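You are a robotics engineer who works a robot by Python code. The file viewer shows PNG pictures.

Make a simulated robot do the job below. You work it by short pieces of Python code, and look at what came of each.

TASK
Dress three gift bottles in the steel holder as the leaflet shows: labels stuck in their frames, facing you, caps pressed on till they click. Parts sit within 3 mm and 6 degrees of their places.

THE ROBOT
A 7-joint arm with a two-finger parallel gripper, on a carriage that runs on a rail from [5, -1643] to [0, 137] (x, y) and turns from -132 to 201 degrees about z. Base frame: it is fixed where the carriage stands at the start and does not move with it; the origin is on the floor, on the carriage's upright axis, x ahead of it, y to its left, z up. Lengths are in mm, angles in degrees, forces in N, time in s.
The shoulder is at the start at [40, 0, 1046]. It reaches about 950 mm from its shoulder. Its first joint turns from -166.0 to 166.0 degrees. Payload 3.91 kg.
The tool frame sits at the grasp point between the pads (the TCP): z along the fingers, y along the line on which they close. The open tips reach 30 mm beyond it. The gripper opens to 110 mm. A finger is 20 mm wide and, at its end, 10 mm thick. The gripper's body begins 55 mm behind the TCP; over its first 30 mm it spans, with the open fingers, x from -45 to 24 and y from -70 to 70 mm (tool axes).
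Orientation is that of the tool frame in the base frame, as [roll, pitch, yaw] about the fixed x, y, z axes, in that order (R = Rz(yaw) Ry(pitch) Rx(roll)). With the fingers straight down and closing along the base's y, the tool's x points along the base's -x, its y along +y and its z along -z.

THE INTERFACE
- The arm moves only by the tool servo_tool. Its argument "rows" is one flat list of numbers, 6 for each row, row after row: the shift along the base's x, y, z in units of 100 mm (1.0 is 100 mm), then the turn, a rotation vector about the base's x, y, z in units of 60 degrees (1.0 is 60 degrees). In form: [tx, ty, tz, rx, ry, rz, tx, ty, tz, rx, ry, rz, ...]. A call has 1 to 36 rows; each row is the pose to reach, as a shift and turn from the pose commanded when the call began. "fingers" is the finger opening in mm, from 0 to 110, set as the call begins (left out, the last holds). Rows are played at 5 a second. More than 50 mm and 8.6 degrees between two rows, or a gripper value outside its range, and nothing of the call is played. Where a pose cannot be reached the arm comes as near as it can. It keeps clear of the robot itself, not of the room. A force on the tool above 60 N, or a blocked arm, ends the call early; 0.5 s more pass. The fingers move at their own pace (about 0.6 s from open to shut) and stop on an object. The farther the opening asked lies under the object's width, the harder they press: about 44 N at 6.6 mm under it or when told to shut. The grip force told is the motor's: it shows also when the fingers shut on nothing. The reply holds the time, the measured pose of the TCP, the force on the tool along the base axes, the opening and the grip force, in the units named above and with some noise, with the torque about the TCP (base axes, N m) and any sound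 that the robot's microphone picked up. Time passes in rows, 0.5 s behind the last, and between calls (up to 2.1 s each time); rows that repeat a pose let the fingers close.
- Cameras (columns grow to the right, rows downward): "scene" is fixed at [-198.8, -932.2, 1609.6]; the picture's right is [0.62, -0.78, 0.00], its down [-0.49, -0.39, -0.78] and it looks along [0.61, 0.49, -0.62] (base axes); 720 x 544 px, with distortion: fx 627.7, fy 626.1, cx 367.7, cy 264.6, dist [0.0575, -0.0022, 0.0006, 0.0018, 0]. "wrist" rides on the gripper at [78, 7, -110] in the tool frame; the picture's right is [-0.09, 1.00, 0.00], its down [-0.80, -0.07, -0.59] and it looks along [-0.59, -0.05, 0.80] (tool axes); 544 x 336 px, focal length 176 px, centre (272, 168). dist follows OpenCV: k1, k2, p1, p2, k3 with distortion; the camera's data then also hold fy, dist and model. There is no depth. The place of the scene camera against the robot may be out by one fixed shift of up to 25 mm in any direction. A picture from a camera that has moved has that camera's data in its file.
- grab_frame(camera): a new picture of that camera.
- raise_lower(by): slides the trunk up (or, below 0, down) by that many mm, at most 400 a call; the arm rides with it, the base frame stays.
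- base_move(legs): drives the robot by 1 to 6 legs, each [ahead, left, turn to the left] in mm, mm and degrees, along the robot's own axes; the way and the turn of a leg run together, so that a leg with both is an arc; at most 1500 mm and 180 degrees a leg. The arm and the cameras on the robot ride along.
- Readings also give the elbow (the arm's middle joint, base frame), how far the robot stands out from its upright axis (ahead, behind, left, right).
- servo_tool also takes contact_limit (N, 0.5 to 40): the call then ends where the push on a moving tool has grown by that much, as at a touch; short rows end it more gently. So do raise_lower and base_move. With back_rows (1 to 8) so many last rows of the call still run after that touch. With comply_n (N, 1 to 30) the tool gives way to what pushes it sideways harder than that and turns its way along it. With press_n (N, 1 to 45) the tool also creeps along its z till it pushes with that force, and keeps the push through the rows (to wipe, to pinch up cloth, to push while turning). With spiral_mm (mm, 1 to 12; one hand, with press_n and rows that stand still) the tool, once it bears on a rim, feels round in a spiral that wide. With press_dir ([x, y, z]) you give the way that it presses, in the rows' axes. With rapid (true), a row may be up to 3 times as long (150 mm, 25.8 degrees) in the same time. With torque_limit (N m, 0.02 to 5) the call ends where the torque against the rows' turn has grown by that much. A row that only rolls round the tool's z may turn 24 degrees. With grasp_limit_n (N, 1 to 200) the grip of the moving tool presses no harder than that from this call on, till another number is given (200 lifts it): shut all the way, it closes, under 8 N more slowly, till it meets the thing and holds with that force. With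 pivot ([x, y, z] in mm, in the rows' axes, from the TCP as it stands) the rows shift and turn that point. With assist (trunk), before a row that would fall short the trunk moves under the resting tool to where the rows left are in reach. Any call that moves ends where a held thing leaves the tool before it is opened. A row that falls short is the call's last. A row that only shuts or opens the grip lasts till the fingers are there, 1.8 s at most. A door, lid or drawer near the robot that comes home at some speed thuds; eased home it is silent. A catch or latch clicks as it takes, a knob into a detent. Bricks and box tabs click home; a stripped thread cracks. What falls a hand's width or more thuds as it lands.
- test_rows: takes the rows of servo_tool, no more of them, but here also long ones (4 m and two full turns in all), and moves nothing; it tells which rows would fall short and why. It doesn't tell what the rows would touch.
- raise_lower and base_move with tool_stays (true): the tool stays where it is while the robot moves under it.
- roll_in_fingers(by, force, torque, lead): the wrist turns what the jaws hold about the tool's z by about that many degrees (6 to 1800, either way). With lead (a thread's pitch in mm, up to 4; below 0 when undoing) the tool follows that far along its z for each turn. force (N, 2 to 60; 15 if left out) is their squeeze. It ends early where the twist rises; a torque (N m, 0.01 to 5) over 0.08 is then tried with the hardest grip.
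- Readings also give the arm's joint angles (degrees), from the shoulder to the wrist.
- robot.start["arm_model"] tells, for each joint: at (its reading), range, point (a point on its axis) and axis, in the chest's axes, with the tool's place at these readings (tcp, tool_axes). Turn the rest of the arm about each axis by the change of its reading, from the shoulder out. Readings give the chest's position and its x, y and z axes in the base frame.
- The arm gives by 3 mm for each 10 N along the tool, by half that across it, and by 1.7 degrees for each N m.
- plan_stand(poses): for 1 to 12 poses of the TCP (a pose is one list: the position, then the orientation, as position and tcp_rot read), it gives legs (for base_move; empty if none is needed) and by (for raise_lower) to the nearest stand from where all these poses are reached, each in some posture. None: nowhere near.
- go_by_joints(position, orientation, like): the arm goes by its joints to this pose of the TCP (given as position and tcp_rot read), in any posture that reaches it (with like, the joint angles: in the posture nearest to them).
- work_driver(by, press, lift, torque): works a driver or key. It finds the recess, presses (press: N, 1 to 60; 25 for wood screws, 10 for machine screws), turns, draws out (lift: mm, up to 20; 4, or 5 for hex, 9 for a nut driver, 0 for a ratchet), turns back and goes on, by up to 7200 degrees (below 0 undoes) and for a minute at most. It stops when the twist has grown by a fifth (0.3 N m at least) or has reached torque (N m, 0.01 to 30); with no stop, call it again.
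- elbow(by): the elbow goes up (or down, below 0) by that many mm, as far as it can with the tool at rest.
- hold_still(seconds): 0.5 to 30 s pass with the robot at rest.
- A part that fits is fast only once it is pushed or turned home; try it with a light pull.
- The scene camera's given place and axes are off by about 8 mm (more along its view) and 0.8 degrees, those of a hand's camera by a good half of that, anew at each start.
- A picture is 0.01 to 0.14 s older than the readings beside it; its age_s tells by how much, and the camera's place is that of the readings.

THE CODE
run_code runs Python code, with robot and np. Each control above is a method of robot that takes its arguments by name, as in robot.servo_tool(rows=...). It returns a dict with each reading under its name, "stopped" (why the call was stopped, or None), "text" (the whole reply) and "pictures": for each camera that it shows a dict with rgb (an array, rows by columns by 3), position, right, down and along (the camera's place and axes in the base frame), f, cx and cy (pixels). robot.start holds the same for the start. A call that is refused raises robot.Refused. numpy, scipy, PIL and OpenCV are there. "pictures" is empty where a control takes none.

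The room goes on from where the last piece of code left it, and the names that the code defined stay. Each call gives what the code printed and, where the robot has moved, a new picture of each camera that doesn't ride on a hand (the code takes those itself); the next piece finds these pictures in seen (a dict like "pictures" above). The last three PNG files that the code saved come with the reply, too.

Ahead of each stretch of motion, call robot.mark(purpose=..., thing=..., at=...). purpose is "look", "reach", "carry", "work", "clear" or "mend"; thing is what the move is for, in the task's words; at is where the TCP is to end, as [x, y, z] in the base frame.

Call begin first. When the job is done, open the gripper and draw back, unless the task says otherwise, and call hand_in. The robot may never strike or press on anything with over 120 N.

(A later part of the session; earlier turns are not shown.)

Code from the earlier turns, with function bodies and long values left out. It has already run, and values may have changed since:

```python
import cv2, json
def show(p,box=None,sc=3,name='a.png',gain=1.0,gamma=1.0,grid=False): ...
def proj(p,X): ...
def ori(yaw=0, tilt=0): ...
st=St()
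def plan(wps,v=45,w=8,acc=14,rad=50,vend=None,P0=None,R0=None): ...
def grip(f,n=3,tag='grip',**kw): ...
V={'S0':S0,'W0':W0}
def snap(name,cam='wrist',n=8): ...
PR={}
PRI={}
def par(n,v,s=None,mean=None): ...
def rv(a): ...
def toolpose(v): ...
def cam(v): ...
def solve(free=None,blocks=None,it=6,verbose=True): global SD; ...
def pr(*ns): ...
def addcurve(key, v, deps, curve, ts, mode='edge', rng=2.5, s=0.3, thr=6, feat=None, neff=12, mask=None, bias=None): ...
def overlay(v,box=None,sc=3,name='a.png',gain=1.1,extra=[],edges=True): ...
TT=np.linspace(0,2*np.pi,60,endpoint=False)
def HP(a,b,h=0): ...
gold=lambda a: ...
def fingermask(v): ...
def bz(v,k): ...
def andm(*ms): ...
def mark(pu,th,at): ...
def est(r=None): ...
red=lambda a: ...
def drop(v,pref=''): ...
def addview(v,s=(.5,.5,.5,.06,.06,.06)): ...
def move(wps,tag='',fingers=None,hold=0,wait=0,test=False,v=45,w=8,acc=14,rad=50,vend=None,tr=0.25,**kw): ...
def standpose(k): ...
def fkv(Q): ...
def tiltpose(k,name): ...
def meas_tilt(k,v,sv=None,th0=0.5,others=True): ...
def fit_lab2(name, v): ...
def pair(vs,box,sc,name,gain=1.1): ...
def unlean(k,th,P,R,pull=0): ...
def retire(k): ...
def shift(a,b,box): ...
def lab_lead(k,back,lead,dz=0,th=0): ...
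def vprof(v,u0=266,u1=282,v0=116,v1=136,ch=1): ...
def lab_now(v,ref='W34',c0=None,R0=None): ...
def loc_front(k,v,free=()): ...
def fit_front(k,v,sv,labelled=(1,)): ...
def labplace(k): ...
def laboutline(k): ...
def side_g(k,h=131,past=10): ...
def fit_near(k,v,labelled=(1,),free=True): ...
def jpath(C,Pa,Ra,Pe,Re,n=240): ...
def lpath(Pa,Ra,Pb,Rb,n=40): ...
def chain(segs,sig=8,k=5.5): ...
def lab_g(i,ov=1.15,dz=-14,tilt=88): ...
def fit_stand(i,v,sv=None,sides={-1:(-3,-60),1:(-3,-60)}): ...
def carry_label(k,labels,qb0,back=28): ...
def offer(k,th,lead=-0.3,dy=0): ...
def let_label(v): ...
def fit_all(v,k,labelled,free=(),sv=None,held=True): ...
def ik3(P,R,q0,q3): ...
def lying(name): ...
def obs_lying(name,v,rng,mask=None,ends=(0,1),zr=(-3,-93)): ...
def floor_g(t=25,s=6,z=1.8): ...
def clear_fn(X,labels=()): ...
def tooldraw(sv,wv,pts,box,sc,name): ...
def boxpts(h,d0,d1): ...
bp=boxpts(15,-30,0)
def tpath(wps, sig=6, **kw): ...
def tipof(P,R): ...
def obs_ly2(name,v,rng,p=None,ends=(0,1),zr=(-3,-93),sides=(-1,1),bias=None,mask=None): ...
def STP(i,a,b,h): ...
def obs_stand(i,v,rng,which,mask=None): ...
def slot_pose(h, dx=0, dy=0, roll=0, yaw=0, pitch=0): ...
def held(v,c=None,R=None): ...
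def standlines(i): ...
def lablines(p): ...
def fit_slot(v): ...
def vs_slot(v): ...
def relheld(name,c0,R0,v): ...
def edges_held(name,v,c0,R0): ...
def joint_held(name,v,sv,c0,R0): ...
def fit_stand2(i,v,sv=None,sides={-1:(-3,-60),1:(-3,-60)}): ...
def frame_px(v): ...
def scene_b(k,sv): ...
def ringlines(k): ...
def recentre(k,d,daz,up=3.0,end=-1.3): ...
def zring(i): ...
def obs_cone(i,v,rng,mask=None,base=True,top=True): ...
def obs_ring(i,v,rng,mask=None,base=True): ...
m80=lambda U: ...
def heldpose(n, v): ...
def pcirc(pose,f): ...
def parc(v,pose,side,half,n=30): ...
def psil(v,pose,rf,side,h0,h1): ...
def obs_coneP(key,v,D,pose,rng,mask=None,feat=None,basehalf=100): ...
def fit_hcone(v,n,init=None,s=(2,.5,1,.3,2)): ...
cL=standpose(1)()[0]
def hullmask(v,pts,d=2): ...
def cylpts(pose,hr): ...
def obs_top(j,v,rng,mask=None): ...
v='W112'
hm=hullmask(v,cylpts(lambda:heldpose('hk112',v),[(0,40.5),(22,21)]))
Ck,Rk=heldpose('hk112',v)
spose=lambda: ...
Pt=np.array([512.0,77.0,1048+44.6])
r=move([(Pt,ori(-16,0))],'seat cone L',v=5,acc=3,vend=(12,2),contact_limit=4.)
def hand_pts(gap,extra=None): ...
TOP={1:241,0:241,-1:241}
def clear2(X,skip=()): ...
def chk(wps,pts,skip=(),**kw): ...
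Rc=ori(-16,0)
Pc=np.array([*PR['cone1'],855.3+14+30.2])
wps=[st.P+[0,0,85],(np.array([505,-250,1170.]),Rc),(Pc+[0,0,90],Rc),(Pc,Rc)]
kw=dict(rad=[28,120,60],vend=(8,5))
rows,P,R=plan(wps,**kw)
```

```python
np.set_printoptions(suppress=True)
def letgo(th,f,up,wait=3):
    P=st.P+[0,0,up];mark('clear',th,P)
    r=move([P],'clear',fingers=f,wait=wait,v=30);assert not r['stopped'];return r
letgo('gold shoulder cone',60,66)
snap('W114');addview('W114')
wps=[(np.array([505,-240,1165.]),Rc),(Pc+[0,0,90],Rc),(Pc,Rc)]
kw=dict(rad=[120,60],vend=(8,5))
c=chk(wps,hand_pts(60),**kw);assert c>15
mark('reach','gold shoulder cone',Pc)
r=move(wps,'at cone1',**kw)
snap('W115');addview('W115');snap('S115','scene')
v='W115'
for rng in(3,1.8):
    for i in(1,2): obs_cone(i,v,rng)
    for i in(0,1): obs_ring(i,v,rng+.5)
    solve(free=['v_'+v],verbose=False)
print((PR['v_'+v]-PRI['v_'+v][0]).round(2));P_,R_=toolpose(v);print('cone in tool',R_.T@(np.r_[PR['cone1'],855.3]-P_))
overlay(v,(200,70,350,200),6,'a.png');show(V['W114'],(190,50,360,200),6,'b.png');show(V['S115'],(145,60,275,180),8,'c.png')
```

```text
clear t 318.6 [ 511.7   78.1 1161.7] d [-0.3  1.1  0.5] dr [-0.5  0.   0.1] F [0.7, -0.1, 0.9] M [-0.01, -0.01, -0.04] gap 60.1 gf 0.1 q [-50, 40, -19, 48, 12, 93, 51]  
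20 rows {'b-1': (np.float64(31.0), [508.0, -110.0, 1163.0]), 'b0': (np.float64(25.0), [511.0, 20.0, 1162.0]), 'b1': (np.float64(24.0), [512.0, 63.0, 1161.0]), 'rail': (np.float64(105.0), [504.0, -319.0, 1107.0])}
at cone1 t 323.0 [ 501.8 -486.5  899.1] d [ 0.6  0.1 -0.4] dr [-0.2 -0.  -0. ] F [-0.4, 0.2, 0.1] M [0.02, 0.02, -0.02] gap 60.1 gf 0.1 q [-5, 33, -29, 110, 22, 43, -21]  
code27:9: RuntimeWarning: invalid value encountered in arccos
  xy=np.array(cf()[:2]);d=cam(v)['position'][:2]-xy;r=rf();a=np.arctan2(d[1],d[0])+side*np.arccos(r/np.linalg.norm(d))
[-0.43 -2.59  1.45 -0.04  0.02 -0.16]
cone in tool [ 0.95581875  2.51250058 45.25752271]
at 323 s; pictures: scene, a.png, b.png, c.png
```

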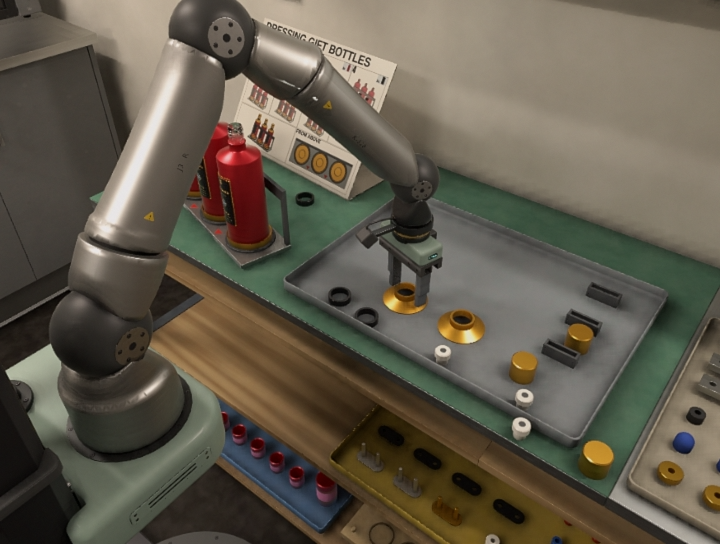

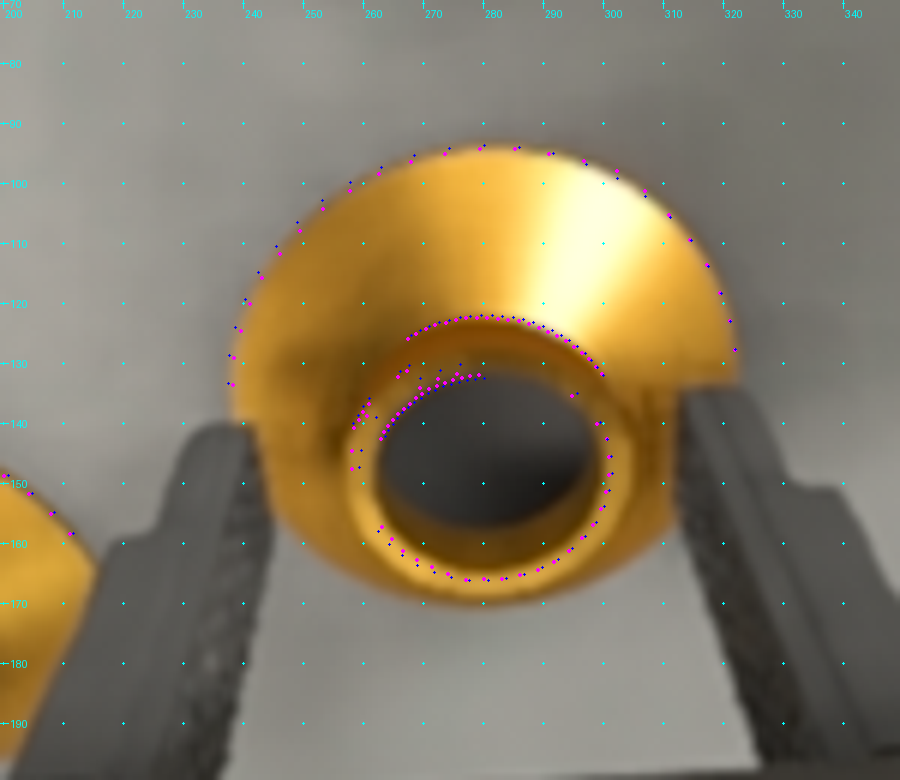

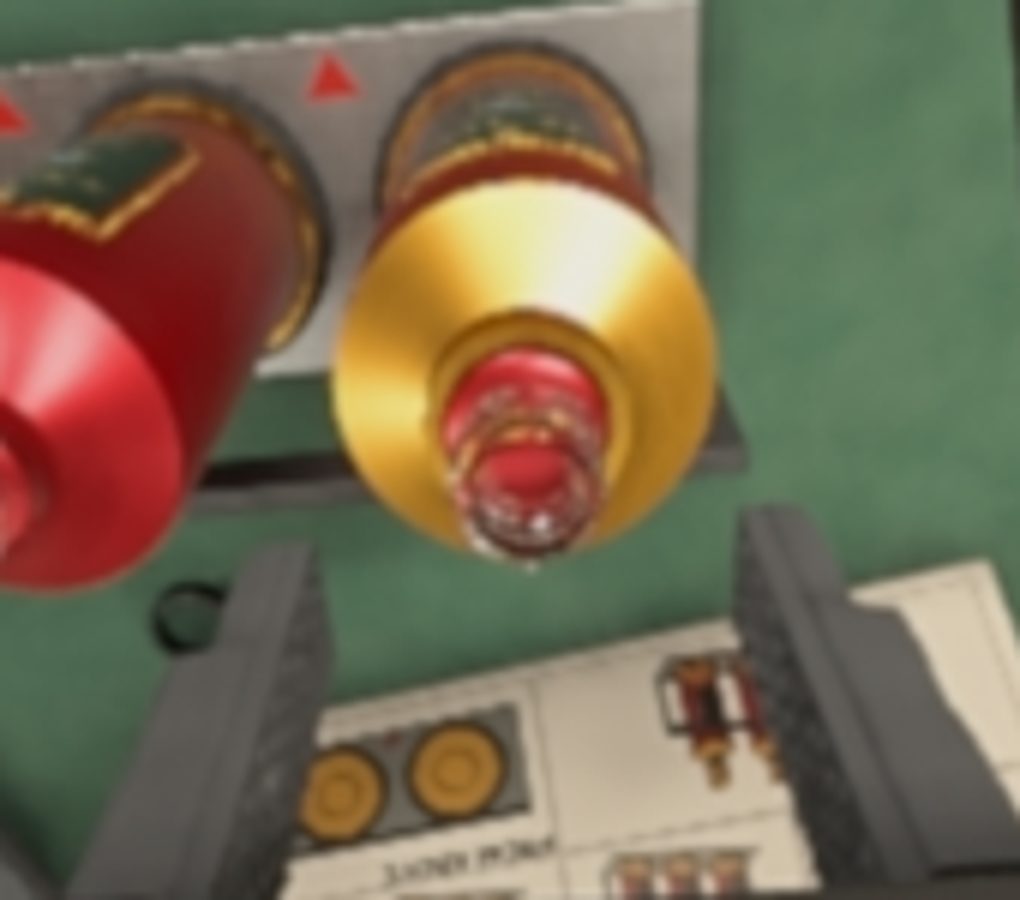

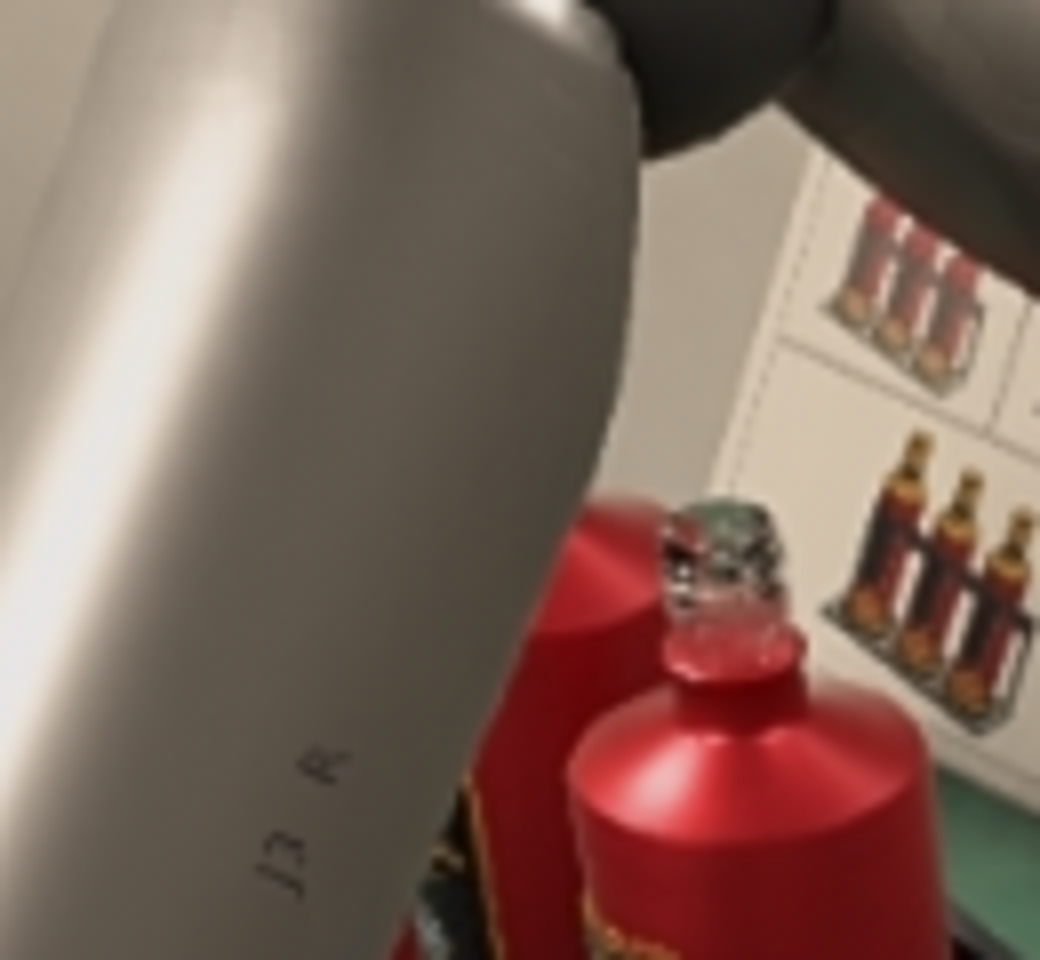

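```python
BIAS=np.array([0.4,1.6,-0.5])   # command minus true, as seen by the wrist camera at this stand
r=grip(0,5,grasp_limit_n=25)
snap('W116');addview('W116');fit_hcone('W116','hk116',s=(2,1,1,.3,.5))
def cone_pts(h): return [[h[0]+41*np.cos(a),h[1]+41*np.sin(a),h[2]] for a in np.arange(0,6.28,.26)]
def carry_to(k,th,h,pts,zhi,zend,up=130,skipchk=False):
    c=standpose(k)()[0];Rp=ori(-16,0);Pe=np.array([c[0],c[1],zhi])+BIAS*[1,1,0]-(Rp@h[:3])*[1,1,0]
    a=st.P.copy();via=a+(Pe-a)*np.clip((-290-a[1])/(Pe[1]-a[1]),.12,.8);via[2]=zhi+4
    wps=[a+[0,0,up],(via,Rp),(Pe,Rp)];kw=dict(rad=[70,90],vend=(5,6))
    cl=chk(wps,pts,**kw);assert cl>15 or skipchk
    mark('carry',th,[Pe[0],Pe[1],zend]);r=move(wps,'over %d'%k,**kw);assert not r['stopped'];return r
h=PR['hk116'];r=carry_to(0,'gold shoulder cone',h,hand_pts(40,cone_pts(h)),1107+25+h[2],1050.5+h[2],up=110)
def align_cone(v,k,hprev,done):
    snap(v);addview(v,(1,1,1,.1,.1,.1));n='hk'+v[1:];fit_hcone(v,n,init=hprev,s=(1,.3,.5,.2,1))
    hm=hullmask(v,cylpts(lambda:heldpose(n,v),[(0,40.5),(22,21)]))
    for rng in(3,1.5):
        for j in(1,0,-1):
            if abs(j-k)<2 and j not in done: obs_top(j,v,rng,hm)
        solve(free=['v_'+v],verbose=False)
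    print('view',(PR['v_'+v]-PRI['v_'+v][0]).round(2),SD['v_'+v].round(2))
    Ck,Rk=heldpose(n,v);c=standpose(k)()[0];print('cone-bottle',(Ck-c).round(2),Rk[:,2].round(3),'cmd',st.P.round(2),'est',est().round(2))
    overlay(v,(150,50,400,180),5,'a.png')
    sv='S'+v[1:];snap(sv,'scene');par('sc',Ck,[3,3,.7])
    for rng in(2.5,1.5):
        addcurve('scb',sv,['sc'],pcirc(spose,lambda:(.5,40.4)),parc(sv,spose,'near',120,40),'edge',rng,feat=gold,bias='b_gold_scene');solve(free=['sc'],verbose=False)
    print('scene cone-bottle',(PR['sc']-c).round(2),'across',((PR['sc']-c)@cam(sv)['right']).round(2));overlay(sv,(145,50,275,180),7,'b.png',extra=cylpts(standpose(k),[(212,15.2)]));drop(sv,'scb')
    return Ck-c,PR[n]
d,h=align_cone('W117',0,h,(1,))
```

```text
grip t 325.1 [ 501.6 -486.4  898.5] d [ 0.3  0.1 -0.9] dr [-0.2 -0.  -0. ] F [-0.3, -1.1, 0.6] M [-0.01, -0.01, 0.04] gap 38.8 gf 25.9 q [-5, 33, -29, 110, 22, 43, -21]  ['mean force: [-0.14, 0.07, -0.04]']
hk116 [ 1.04  0.2  45.55  0.02 -0.53] +- [0.15 0.1  0.3  0.25 0.36]
18 rows {'b-1': (np.float64(26.0), [486.0, -97.0, 1179.0]), 'b0': (np.float64(25.0), [484.0, -59.0, 1178.0]), 'b1': (np.float64(57.0), [483.0, -34.0, 1178.0]), 'rail': (np.float64(125.0), [496.0, -340.0, 1135.0])}
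over 0 t 329.2 [ 483.8  -33.2 1178.6] d [0.4 0.7 1.1] dr [-0.2 -0.  -0. ] F [-0.5, 0.0, 0.3] M [0.03, 0.01, 0.01] gap 38.8 gf 25.8 q [-48, 22, -19, 75, 7, 84, 45]  
hk117 [ 1.27  0.05 45.22  0.01 -0.58] +- [0.16 0.09 0.27 0.18 0.45]
view [ 0.03 -1.86  1.53 -0.09  0.03  0.1 ] [0.26 0.26 0.39 0.09 0.09 0.07]
cone-bottle [  0.58   0.09 268.64] [-0.01   0.008  1.   ] cmd [ 483.5   -33.73 1177.83] est [ 483.8   -33.23 1178.65]
scene cone-bottle [  0.94  -0.73 268.39] across 3.94
at 329 s; pictures: scene, a.png, b.png
```

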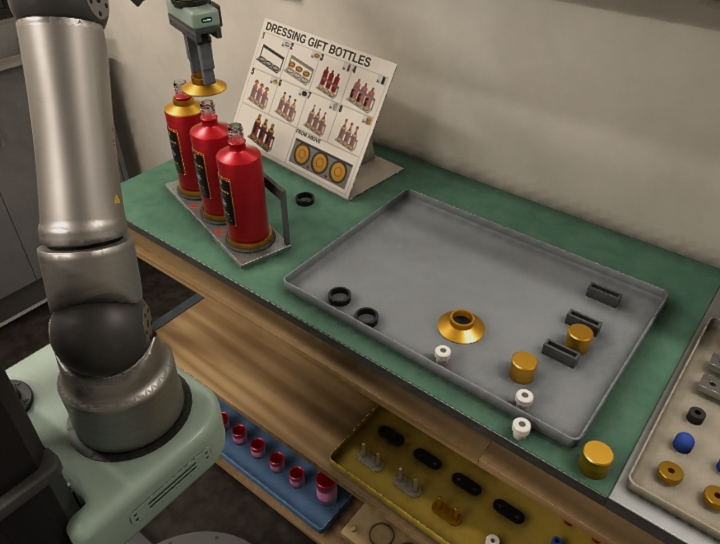

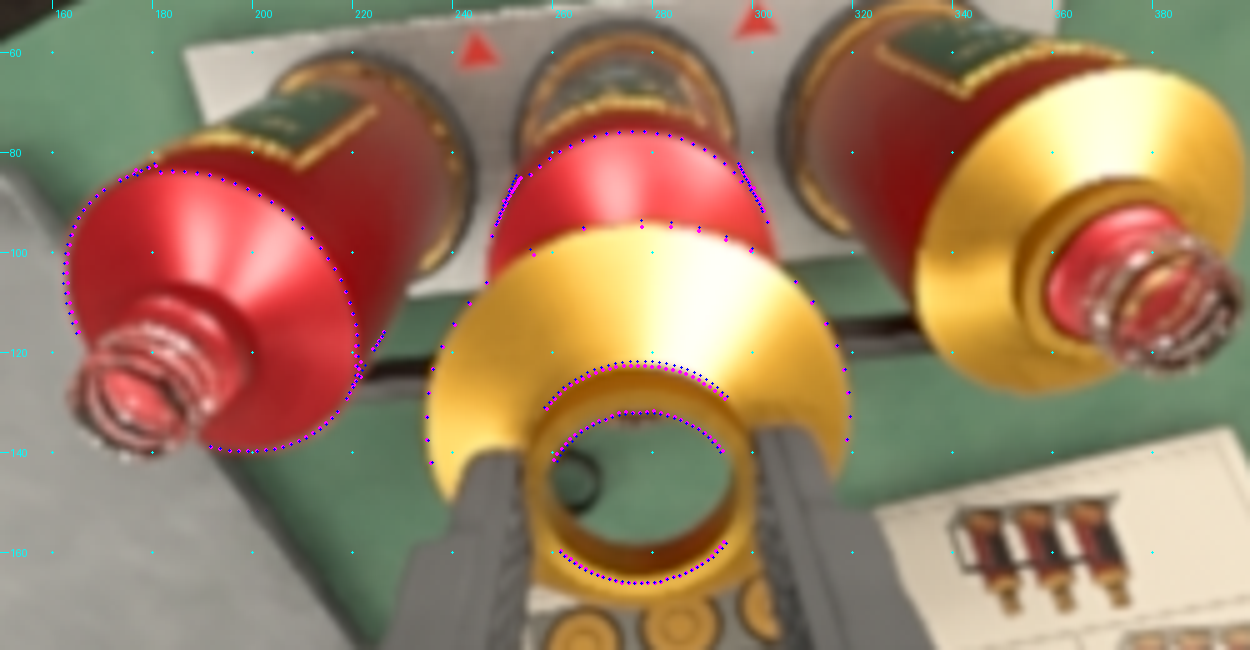

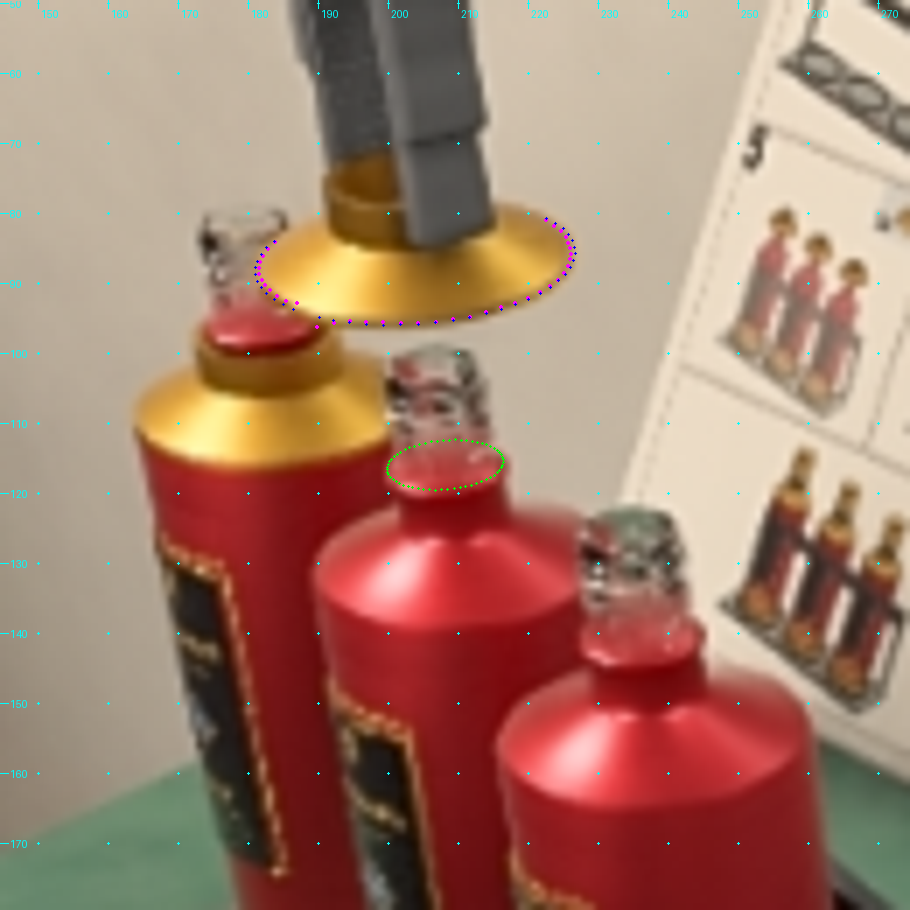

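```python
Pt=np.array([st.P[0]-0.4,st.P[1]-0.5,1047.5+h[2]-1])
r=move([(Pt,ori(-16,0))],'seat cone M',v=5,acc=3,vend=(12,2),contact_limit=4.)
snap('W118');addview('W118');snap('S118','scene')
show(V['W118'],(190,50,360,200),6,'a.png');show(V['S118'],(145,60,275,180),8,'b.png')
```

```text
seat cone M t 334.2 [ 482.9  -33.6 1095.8] d [-0.2  0.6  0. ] dr [-0.2 -0.  -0. ] F [-0.4, -0.6, -0.1] M [0.0, -0.04, -0.05] gap 38.8 gf 25.4 q [-48, 24, -18, 86, 7, 72, 45] STOP:stopped in row 22: the force on the tool changed by as much as was asked; the commanded pose now lie
at 334 s; pictures: scene, a.png, b.png
```

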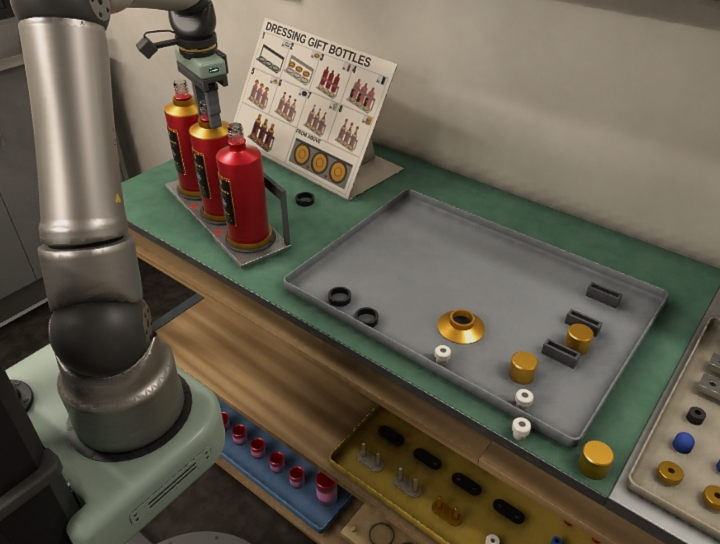

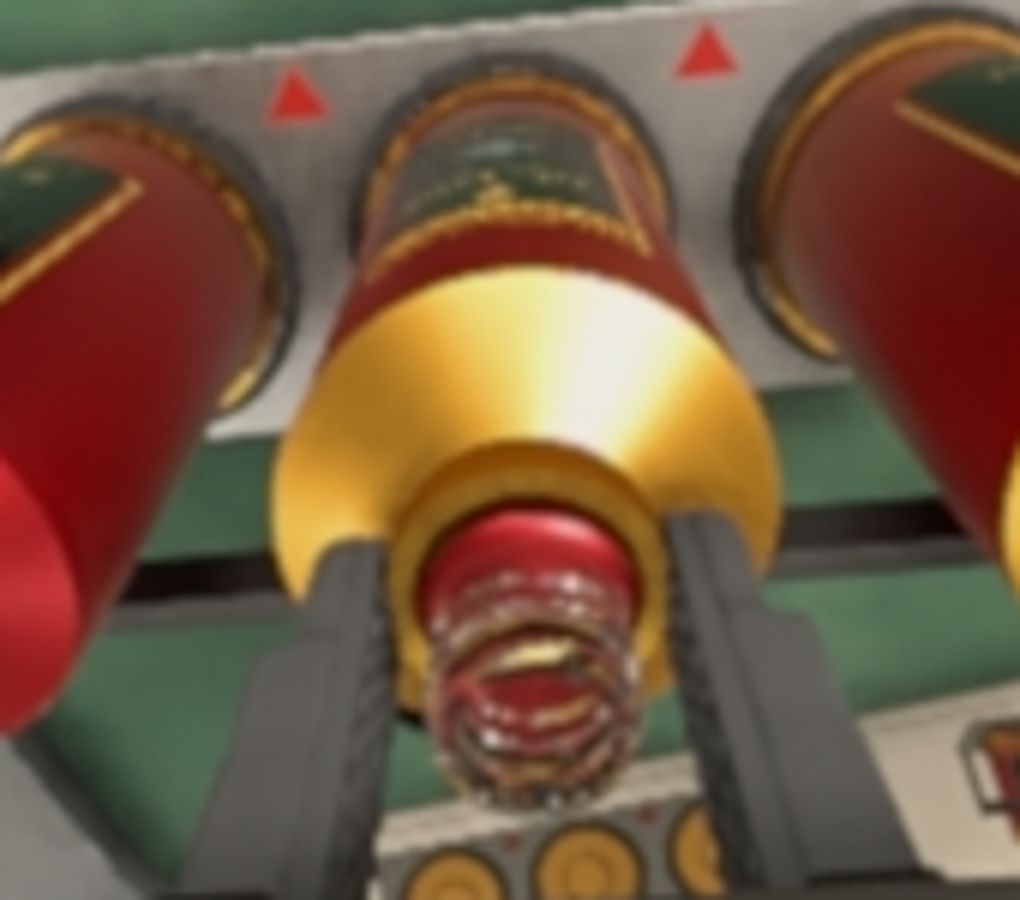

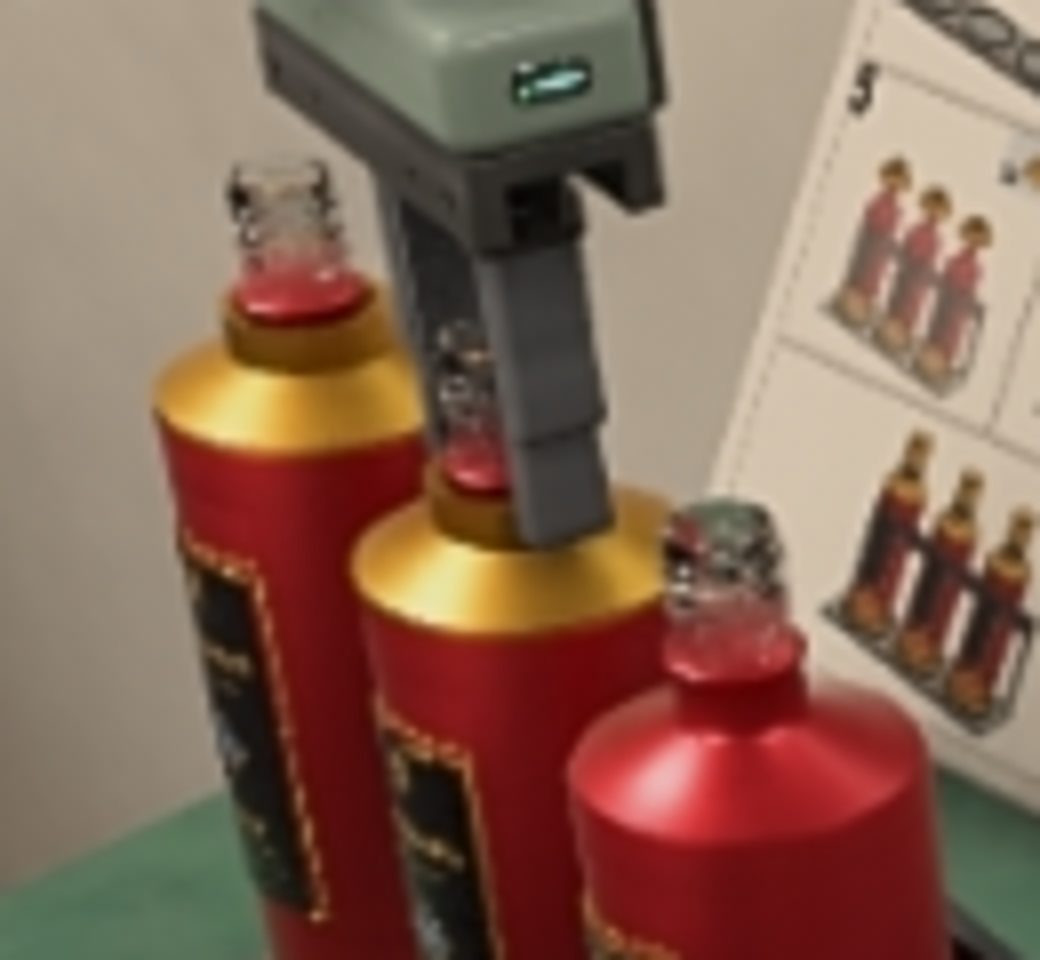

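```python
letgo('gold shoulder cone',60,66)
snap('W119');addview('W119',(1,1,1,.1,.1,.1))
Pc=np.array([*PR['cone2'],855.3+14+30.2])+[0.2,2.3,-0.8]
wps=[(np.array([490,-260,1165.]),Rc),(Pc+[0,0,90],Rc),(Pc,Rc)]
kw=dict(rad=[120,60],vend=(8,5))
c=chk(wps,hand_pts(60),**kw);assert c>15
mark('reach','gold shoulder cone',Pc)
r=move(wps,'at cone2',**kw)
snap('W120');addview('W120',(1,1,1,.1,.1,.1))
v='W120'
for rng in(3,1.8):
    obs_cone(2,v,rng)
    for i in(0,1): obs_ring(i,v,rng+.5)
    solve(free=['v_'+v],verbose=False)
print((PR['v_'+v]-PRI['v_'+v][0]).round(2));P_,R_=toolpose(v);print('cone in tool',R_.T@(np.r_[PR['cone2'],855.3]-P_))
overlay(v,None,2.5,'a.png');show(V['W119'],(150,50,400,180),5,'b.png')
```

```text
clear t 336.4 [ 482.5  -32.3 1162.2] d [-0.6  1.9  0.4] dr [-0.2 -0.  -0. ] F [-0.1, 1.0, -0.6] M [0.0, -0.02, 0.04] gap 59.9 gf 0.1 q [-47, 22, -18, 77, 7, 82, 46]  
20 rows {'b-1': (np.float64(26.0), [485.0, -100.0, 1163.0]), 'b0': (np.float64(25.0), [483.0, -48.0, 1162.0]), 'b1': (np.float64(58.0), [483.0, -34.0, 1162.0]), 'rail': (np.float64(124.0), [492.0, -307.0, 1135.0])}
at cone2 t 340.7 [ 502.7 -599.1  898.6] d [ 1.   0.1 -0.1] dr [-0.2 -0.2  0.1] F [0.6, -1.0, 0.3] M [-0.01, 0.03, 0.0] gap 59.9 gf 0.1 q [9, 39, -28, 100, 24, 47, -32]  
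[-1.72 -1.22  1.6  -0.05  0.01 -0.  ]
cone in tool [-0.66216041 -0.90489737 44.86081908]
at 341 s; pictures: scene, a.png, b.png
```

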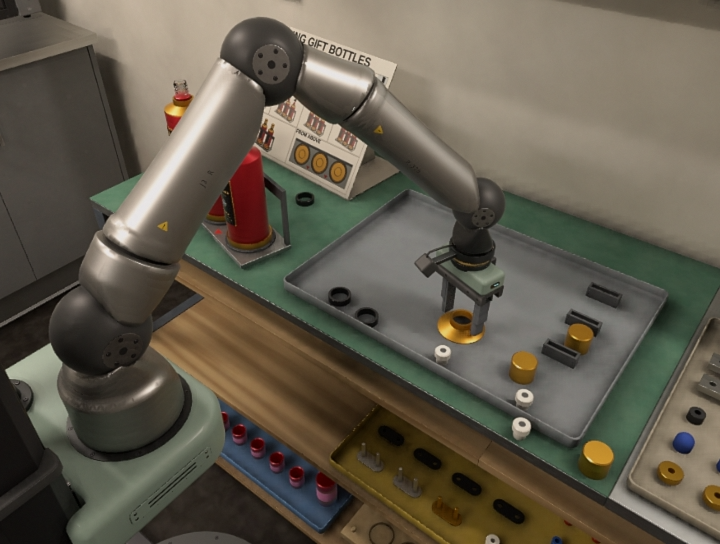

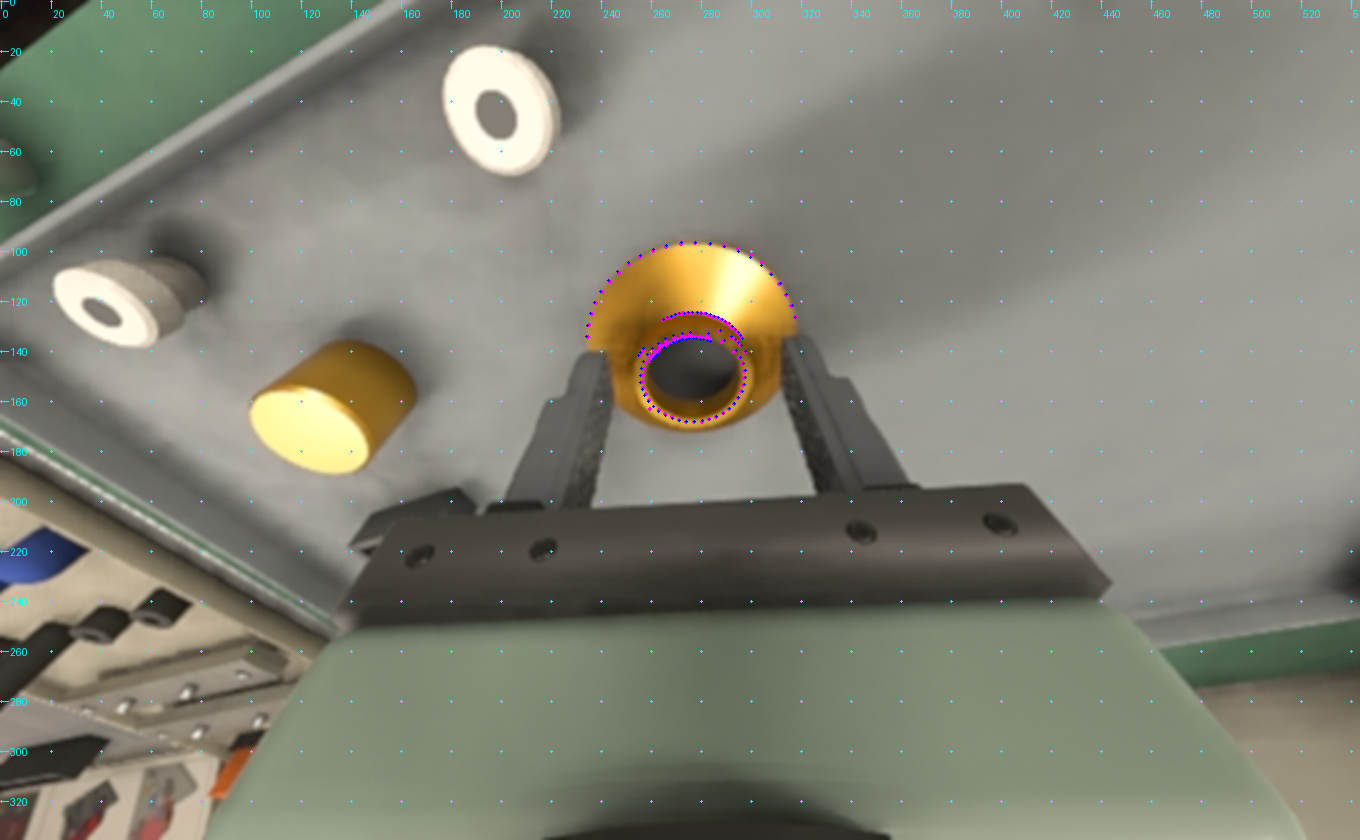

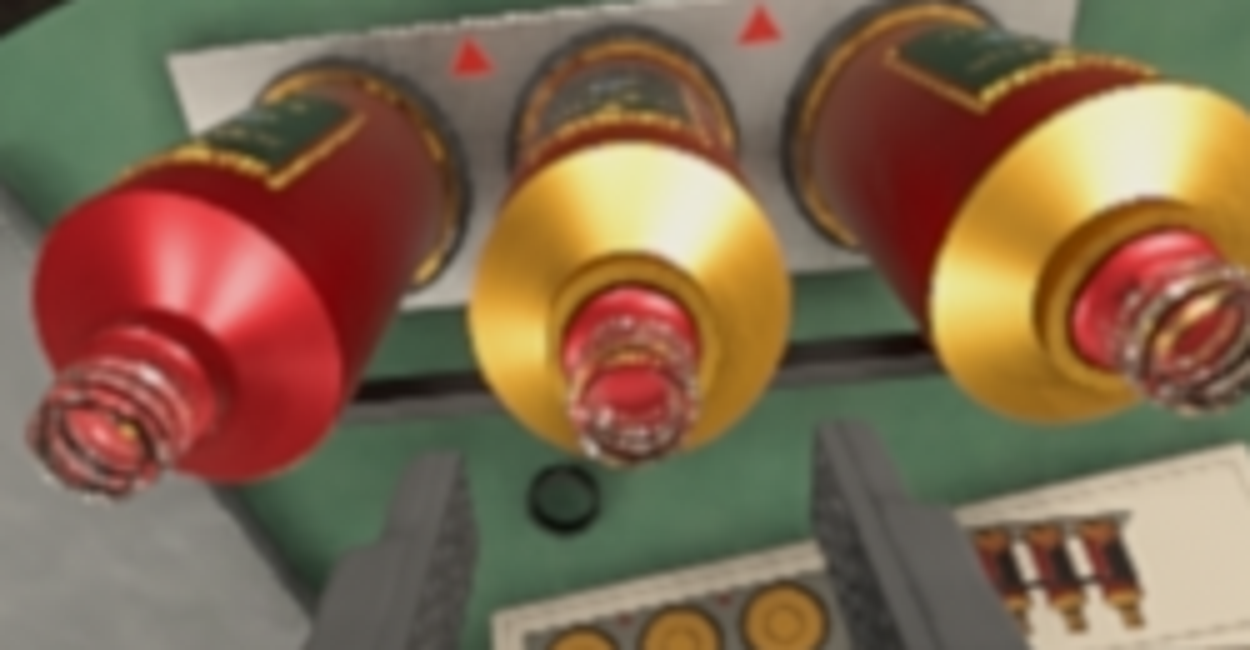

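```python
r=grip(0,5,grasp_limit_n=25)
snap('W121');addview('W121',(1,1,1,.1,.1,.1));fit_hcone('W121','hk121',s=(2,1,1,.3,.5))
h=PR['hk121'];BIAS=np.array([0.2,1.3,-.5])
r=carry_to(-1,'gold shoulder cone',h,hand_pts(40,cone_pts(h)),1107+23+h[2],1050.5+h[2],up=90)
d,h=align_cone('W122',-1,h,(1,0))
```

```text
grip t 342.9 [ 502.5 -599.7  899.2] d [ 0.6 -0.5  0.6] dr [-0.1 -0.1 -0. ] F [-0.8, 0.1, 0.1] M [-0.01, -0.01, 0.01] gap 38.7 gf 22.6 q [9, 39, -28, 100, 24, 47, -32]  ['mean force: [-0.07, 0.06, 0.0]']
hk121 [-0.72  0.04 44.77  0.04 -0.52] +- [0.16 0.1  0.3  0.26 0.37]
17 rows {'b-1': (np.float64(23.0), [451.0, -168.0, 1175.0]), 'b0': (np.float64(57.0), [449.0, -144.0, 1175.0]), 'b1': (np.float64(164.0), [449.0, -144.0, 1175.0]), 'rail': (np.float64(134.0), [470.0, -322.0, 1154.0])}
over -1 t 346.7 [ 449.2 -144.2 1174.6] d [ 0.5 -0.1 -0.2] dr [-0.2 -0.2  0.1] F [0.7, 0.0, -1.0] M [0.0, -0.01, 0.01] gap 38.7 gf 21.5 q [-38, 8, -14, 94, 2, 78, 39]  
hk122 [-0.44 -0.   44.45  0.03 -0.06] +- [0.17 0.1  0.27 0.19 0.48]
view [-0.53 -1.21  0.61 -0.02  0.05 -0.  ] [0.28 0.27 0.9  0.1  0.1  0.1 ]
cone-bottle [ -0.02  -0.12 264.46] [-0.003  0.004  1.   ] cmd [ 448.79 -144.08 1174.73] est [ 449.17 -144.16 1174.6 ]
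scene cone-bottle [  0.89   0.1  264.39] across 3.2
at 347 s; pictures: scene, a.png, b.png
```

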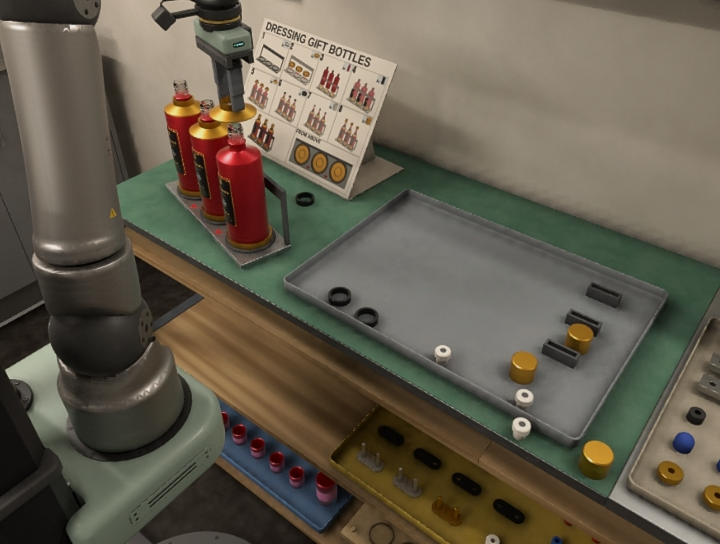

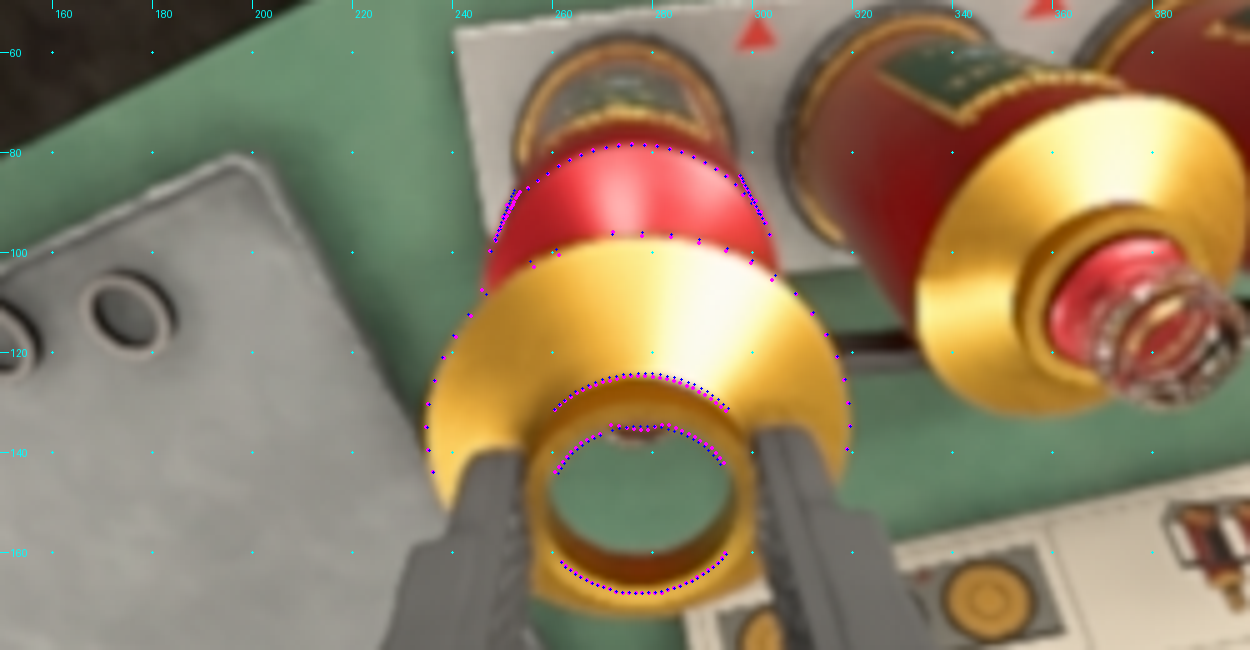

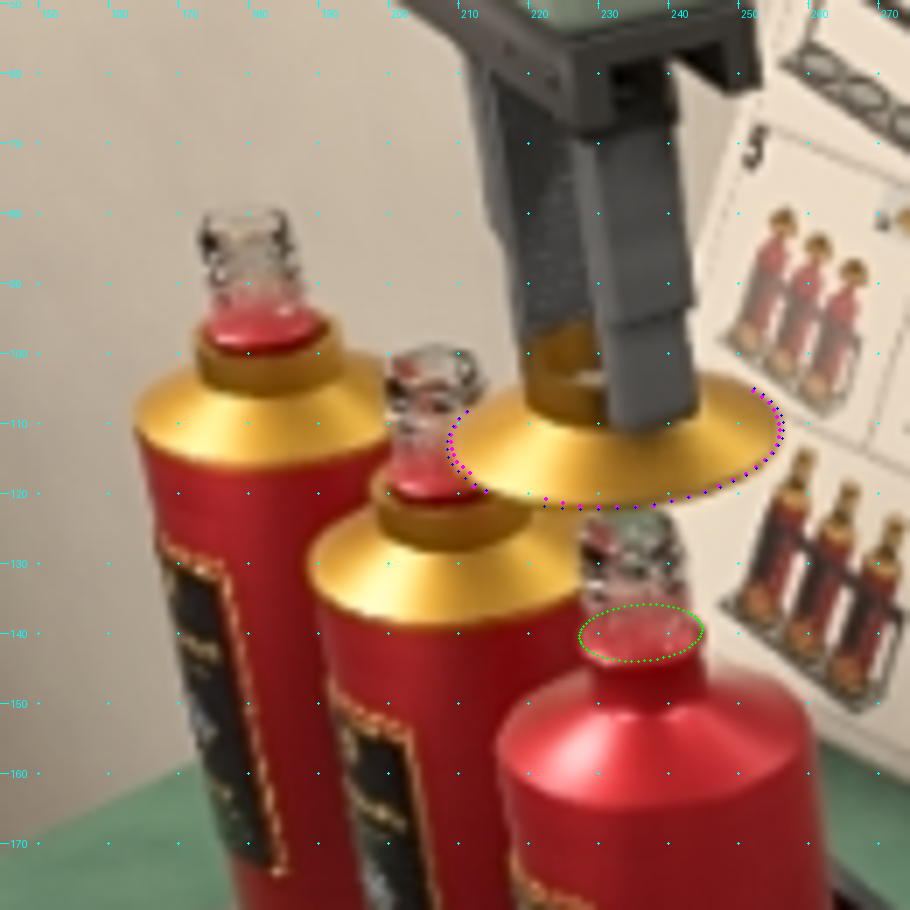

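```python
Pt=np.array([st.P[0]+0.1,st.P[1]-0.1,1047.+h[2]])
r=move([(Pt,ori(-16,0))],'seat cone R',v=5,acc=3,vend=(12,2),contact_limit=4.)
snap('W123');addview('W123');snap('S123','scene')
show(V['W123'],(190,50,360,200),6,'a.png');show(V['S123'],(145,60,275,180),8,'b.png');show(V['S123'],(225,10,405,215),6,'c.png')
```

```text
seat cone R t 351.4 [ 448.5 -144.4 1095.9] d [-0.4 -0.2 -0. ] dr [-0.1 -0.2 -0. ] F [0.0, -0.9, 1.5] M [0.01, -0.05, 0.0] gap 38.7 gf 22.2 q [-42, 11, -19, 104, 4, 66, 38] STOP:stopped in row 21: the force on the tool changed by as much as was asked; the commanded pose now lie
at 351 s; pictures: scene, a.png, b.png, c.png
```

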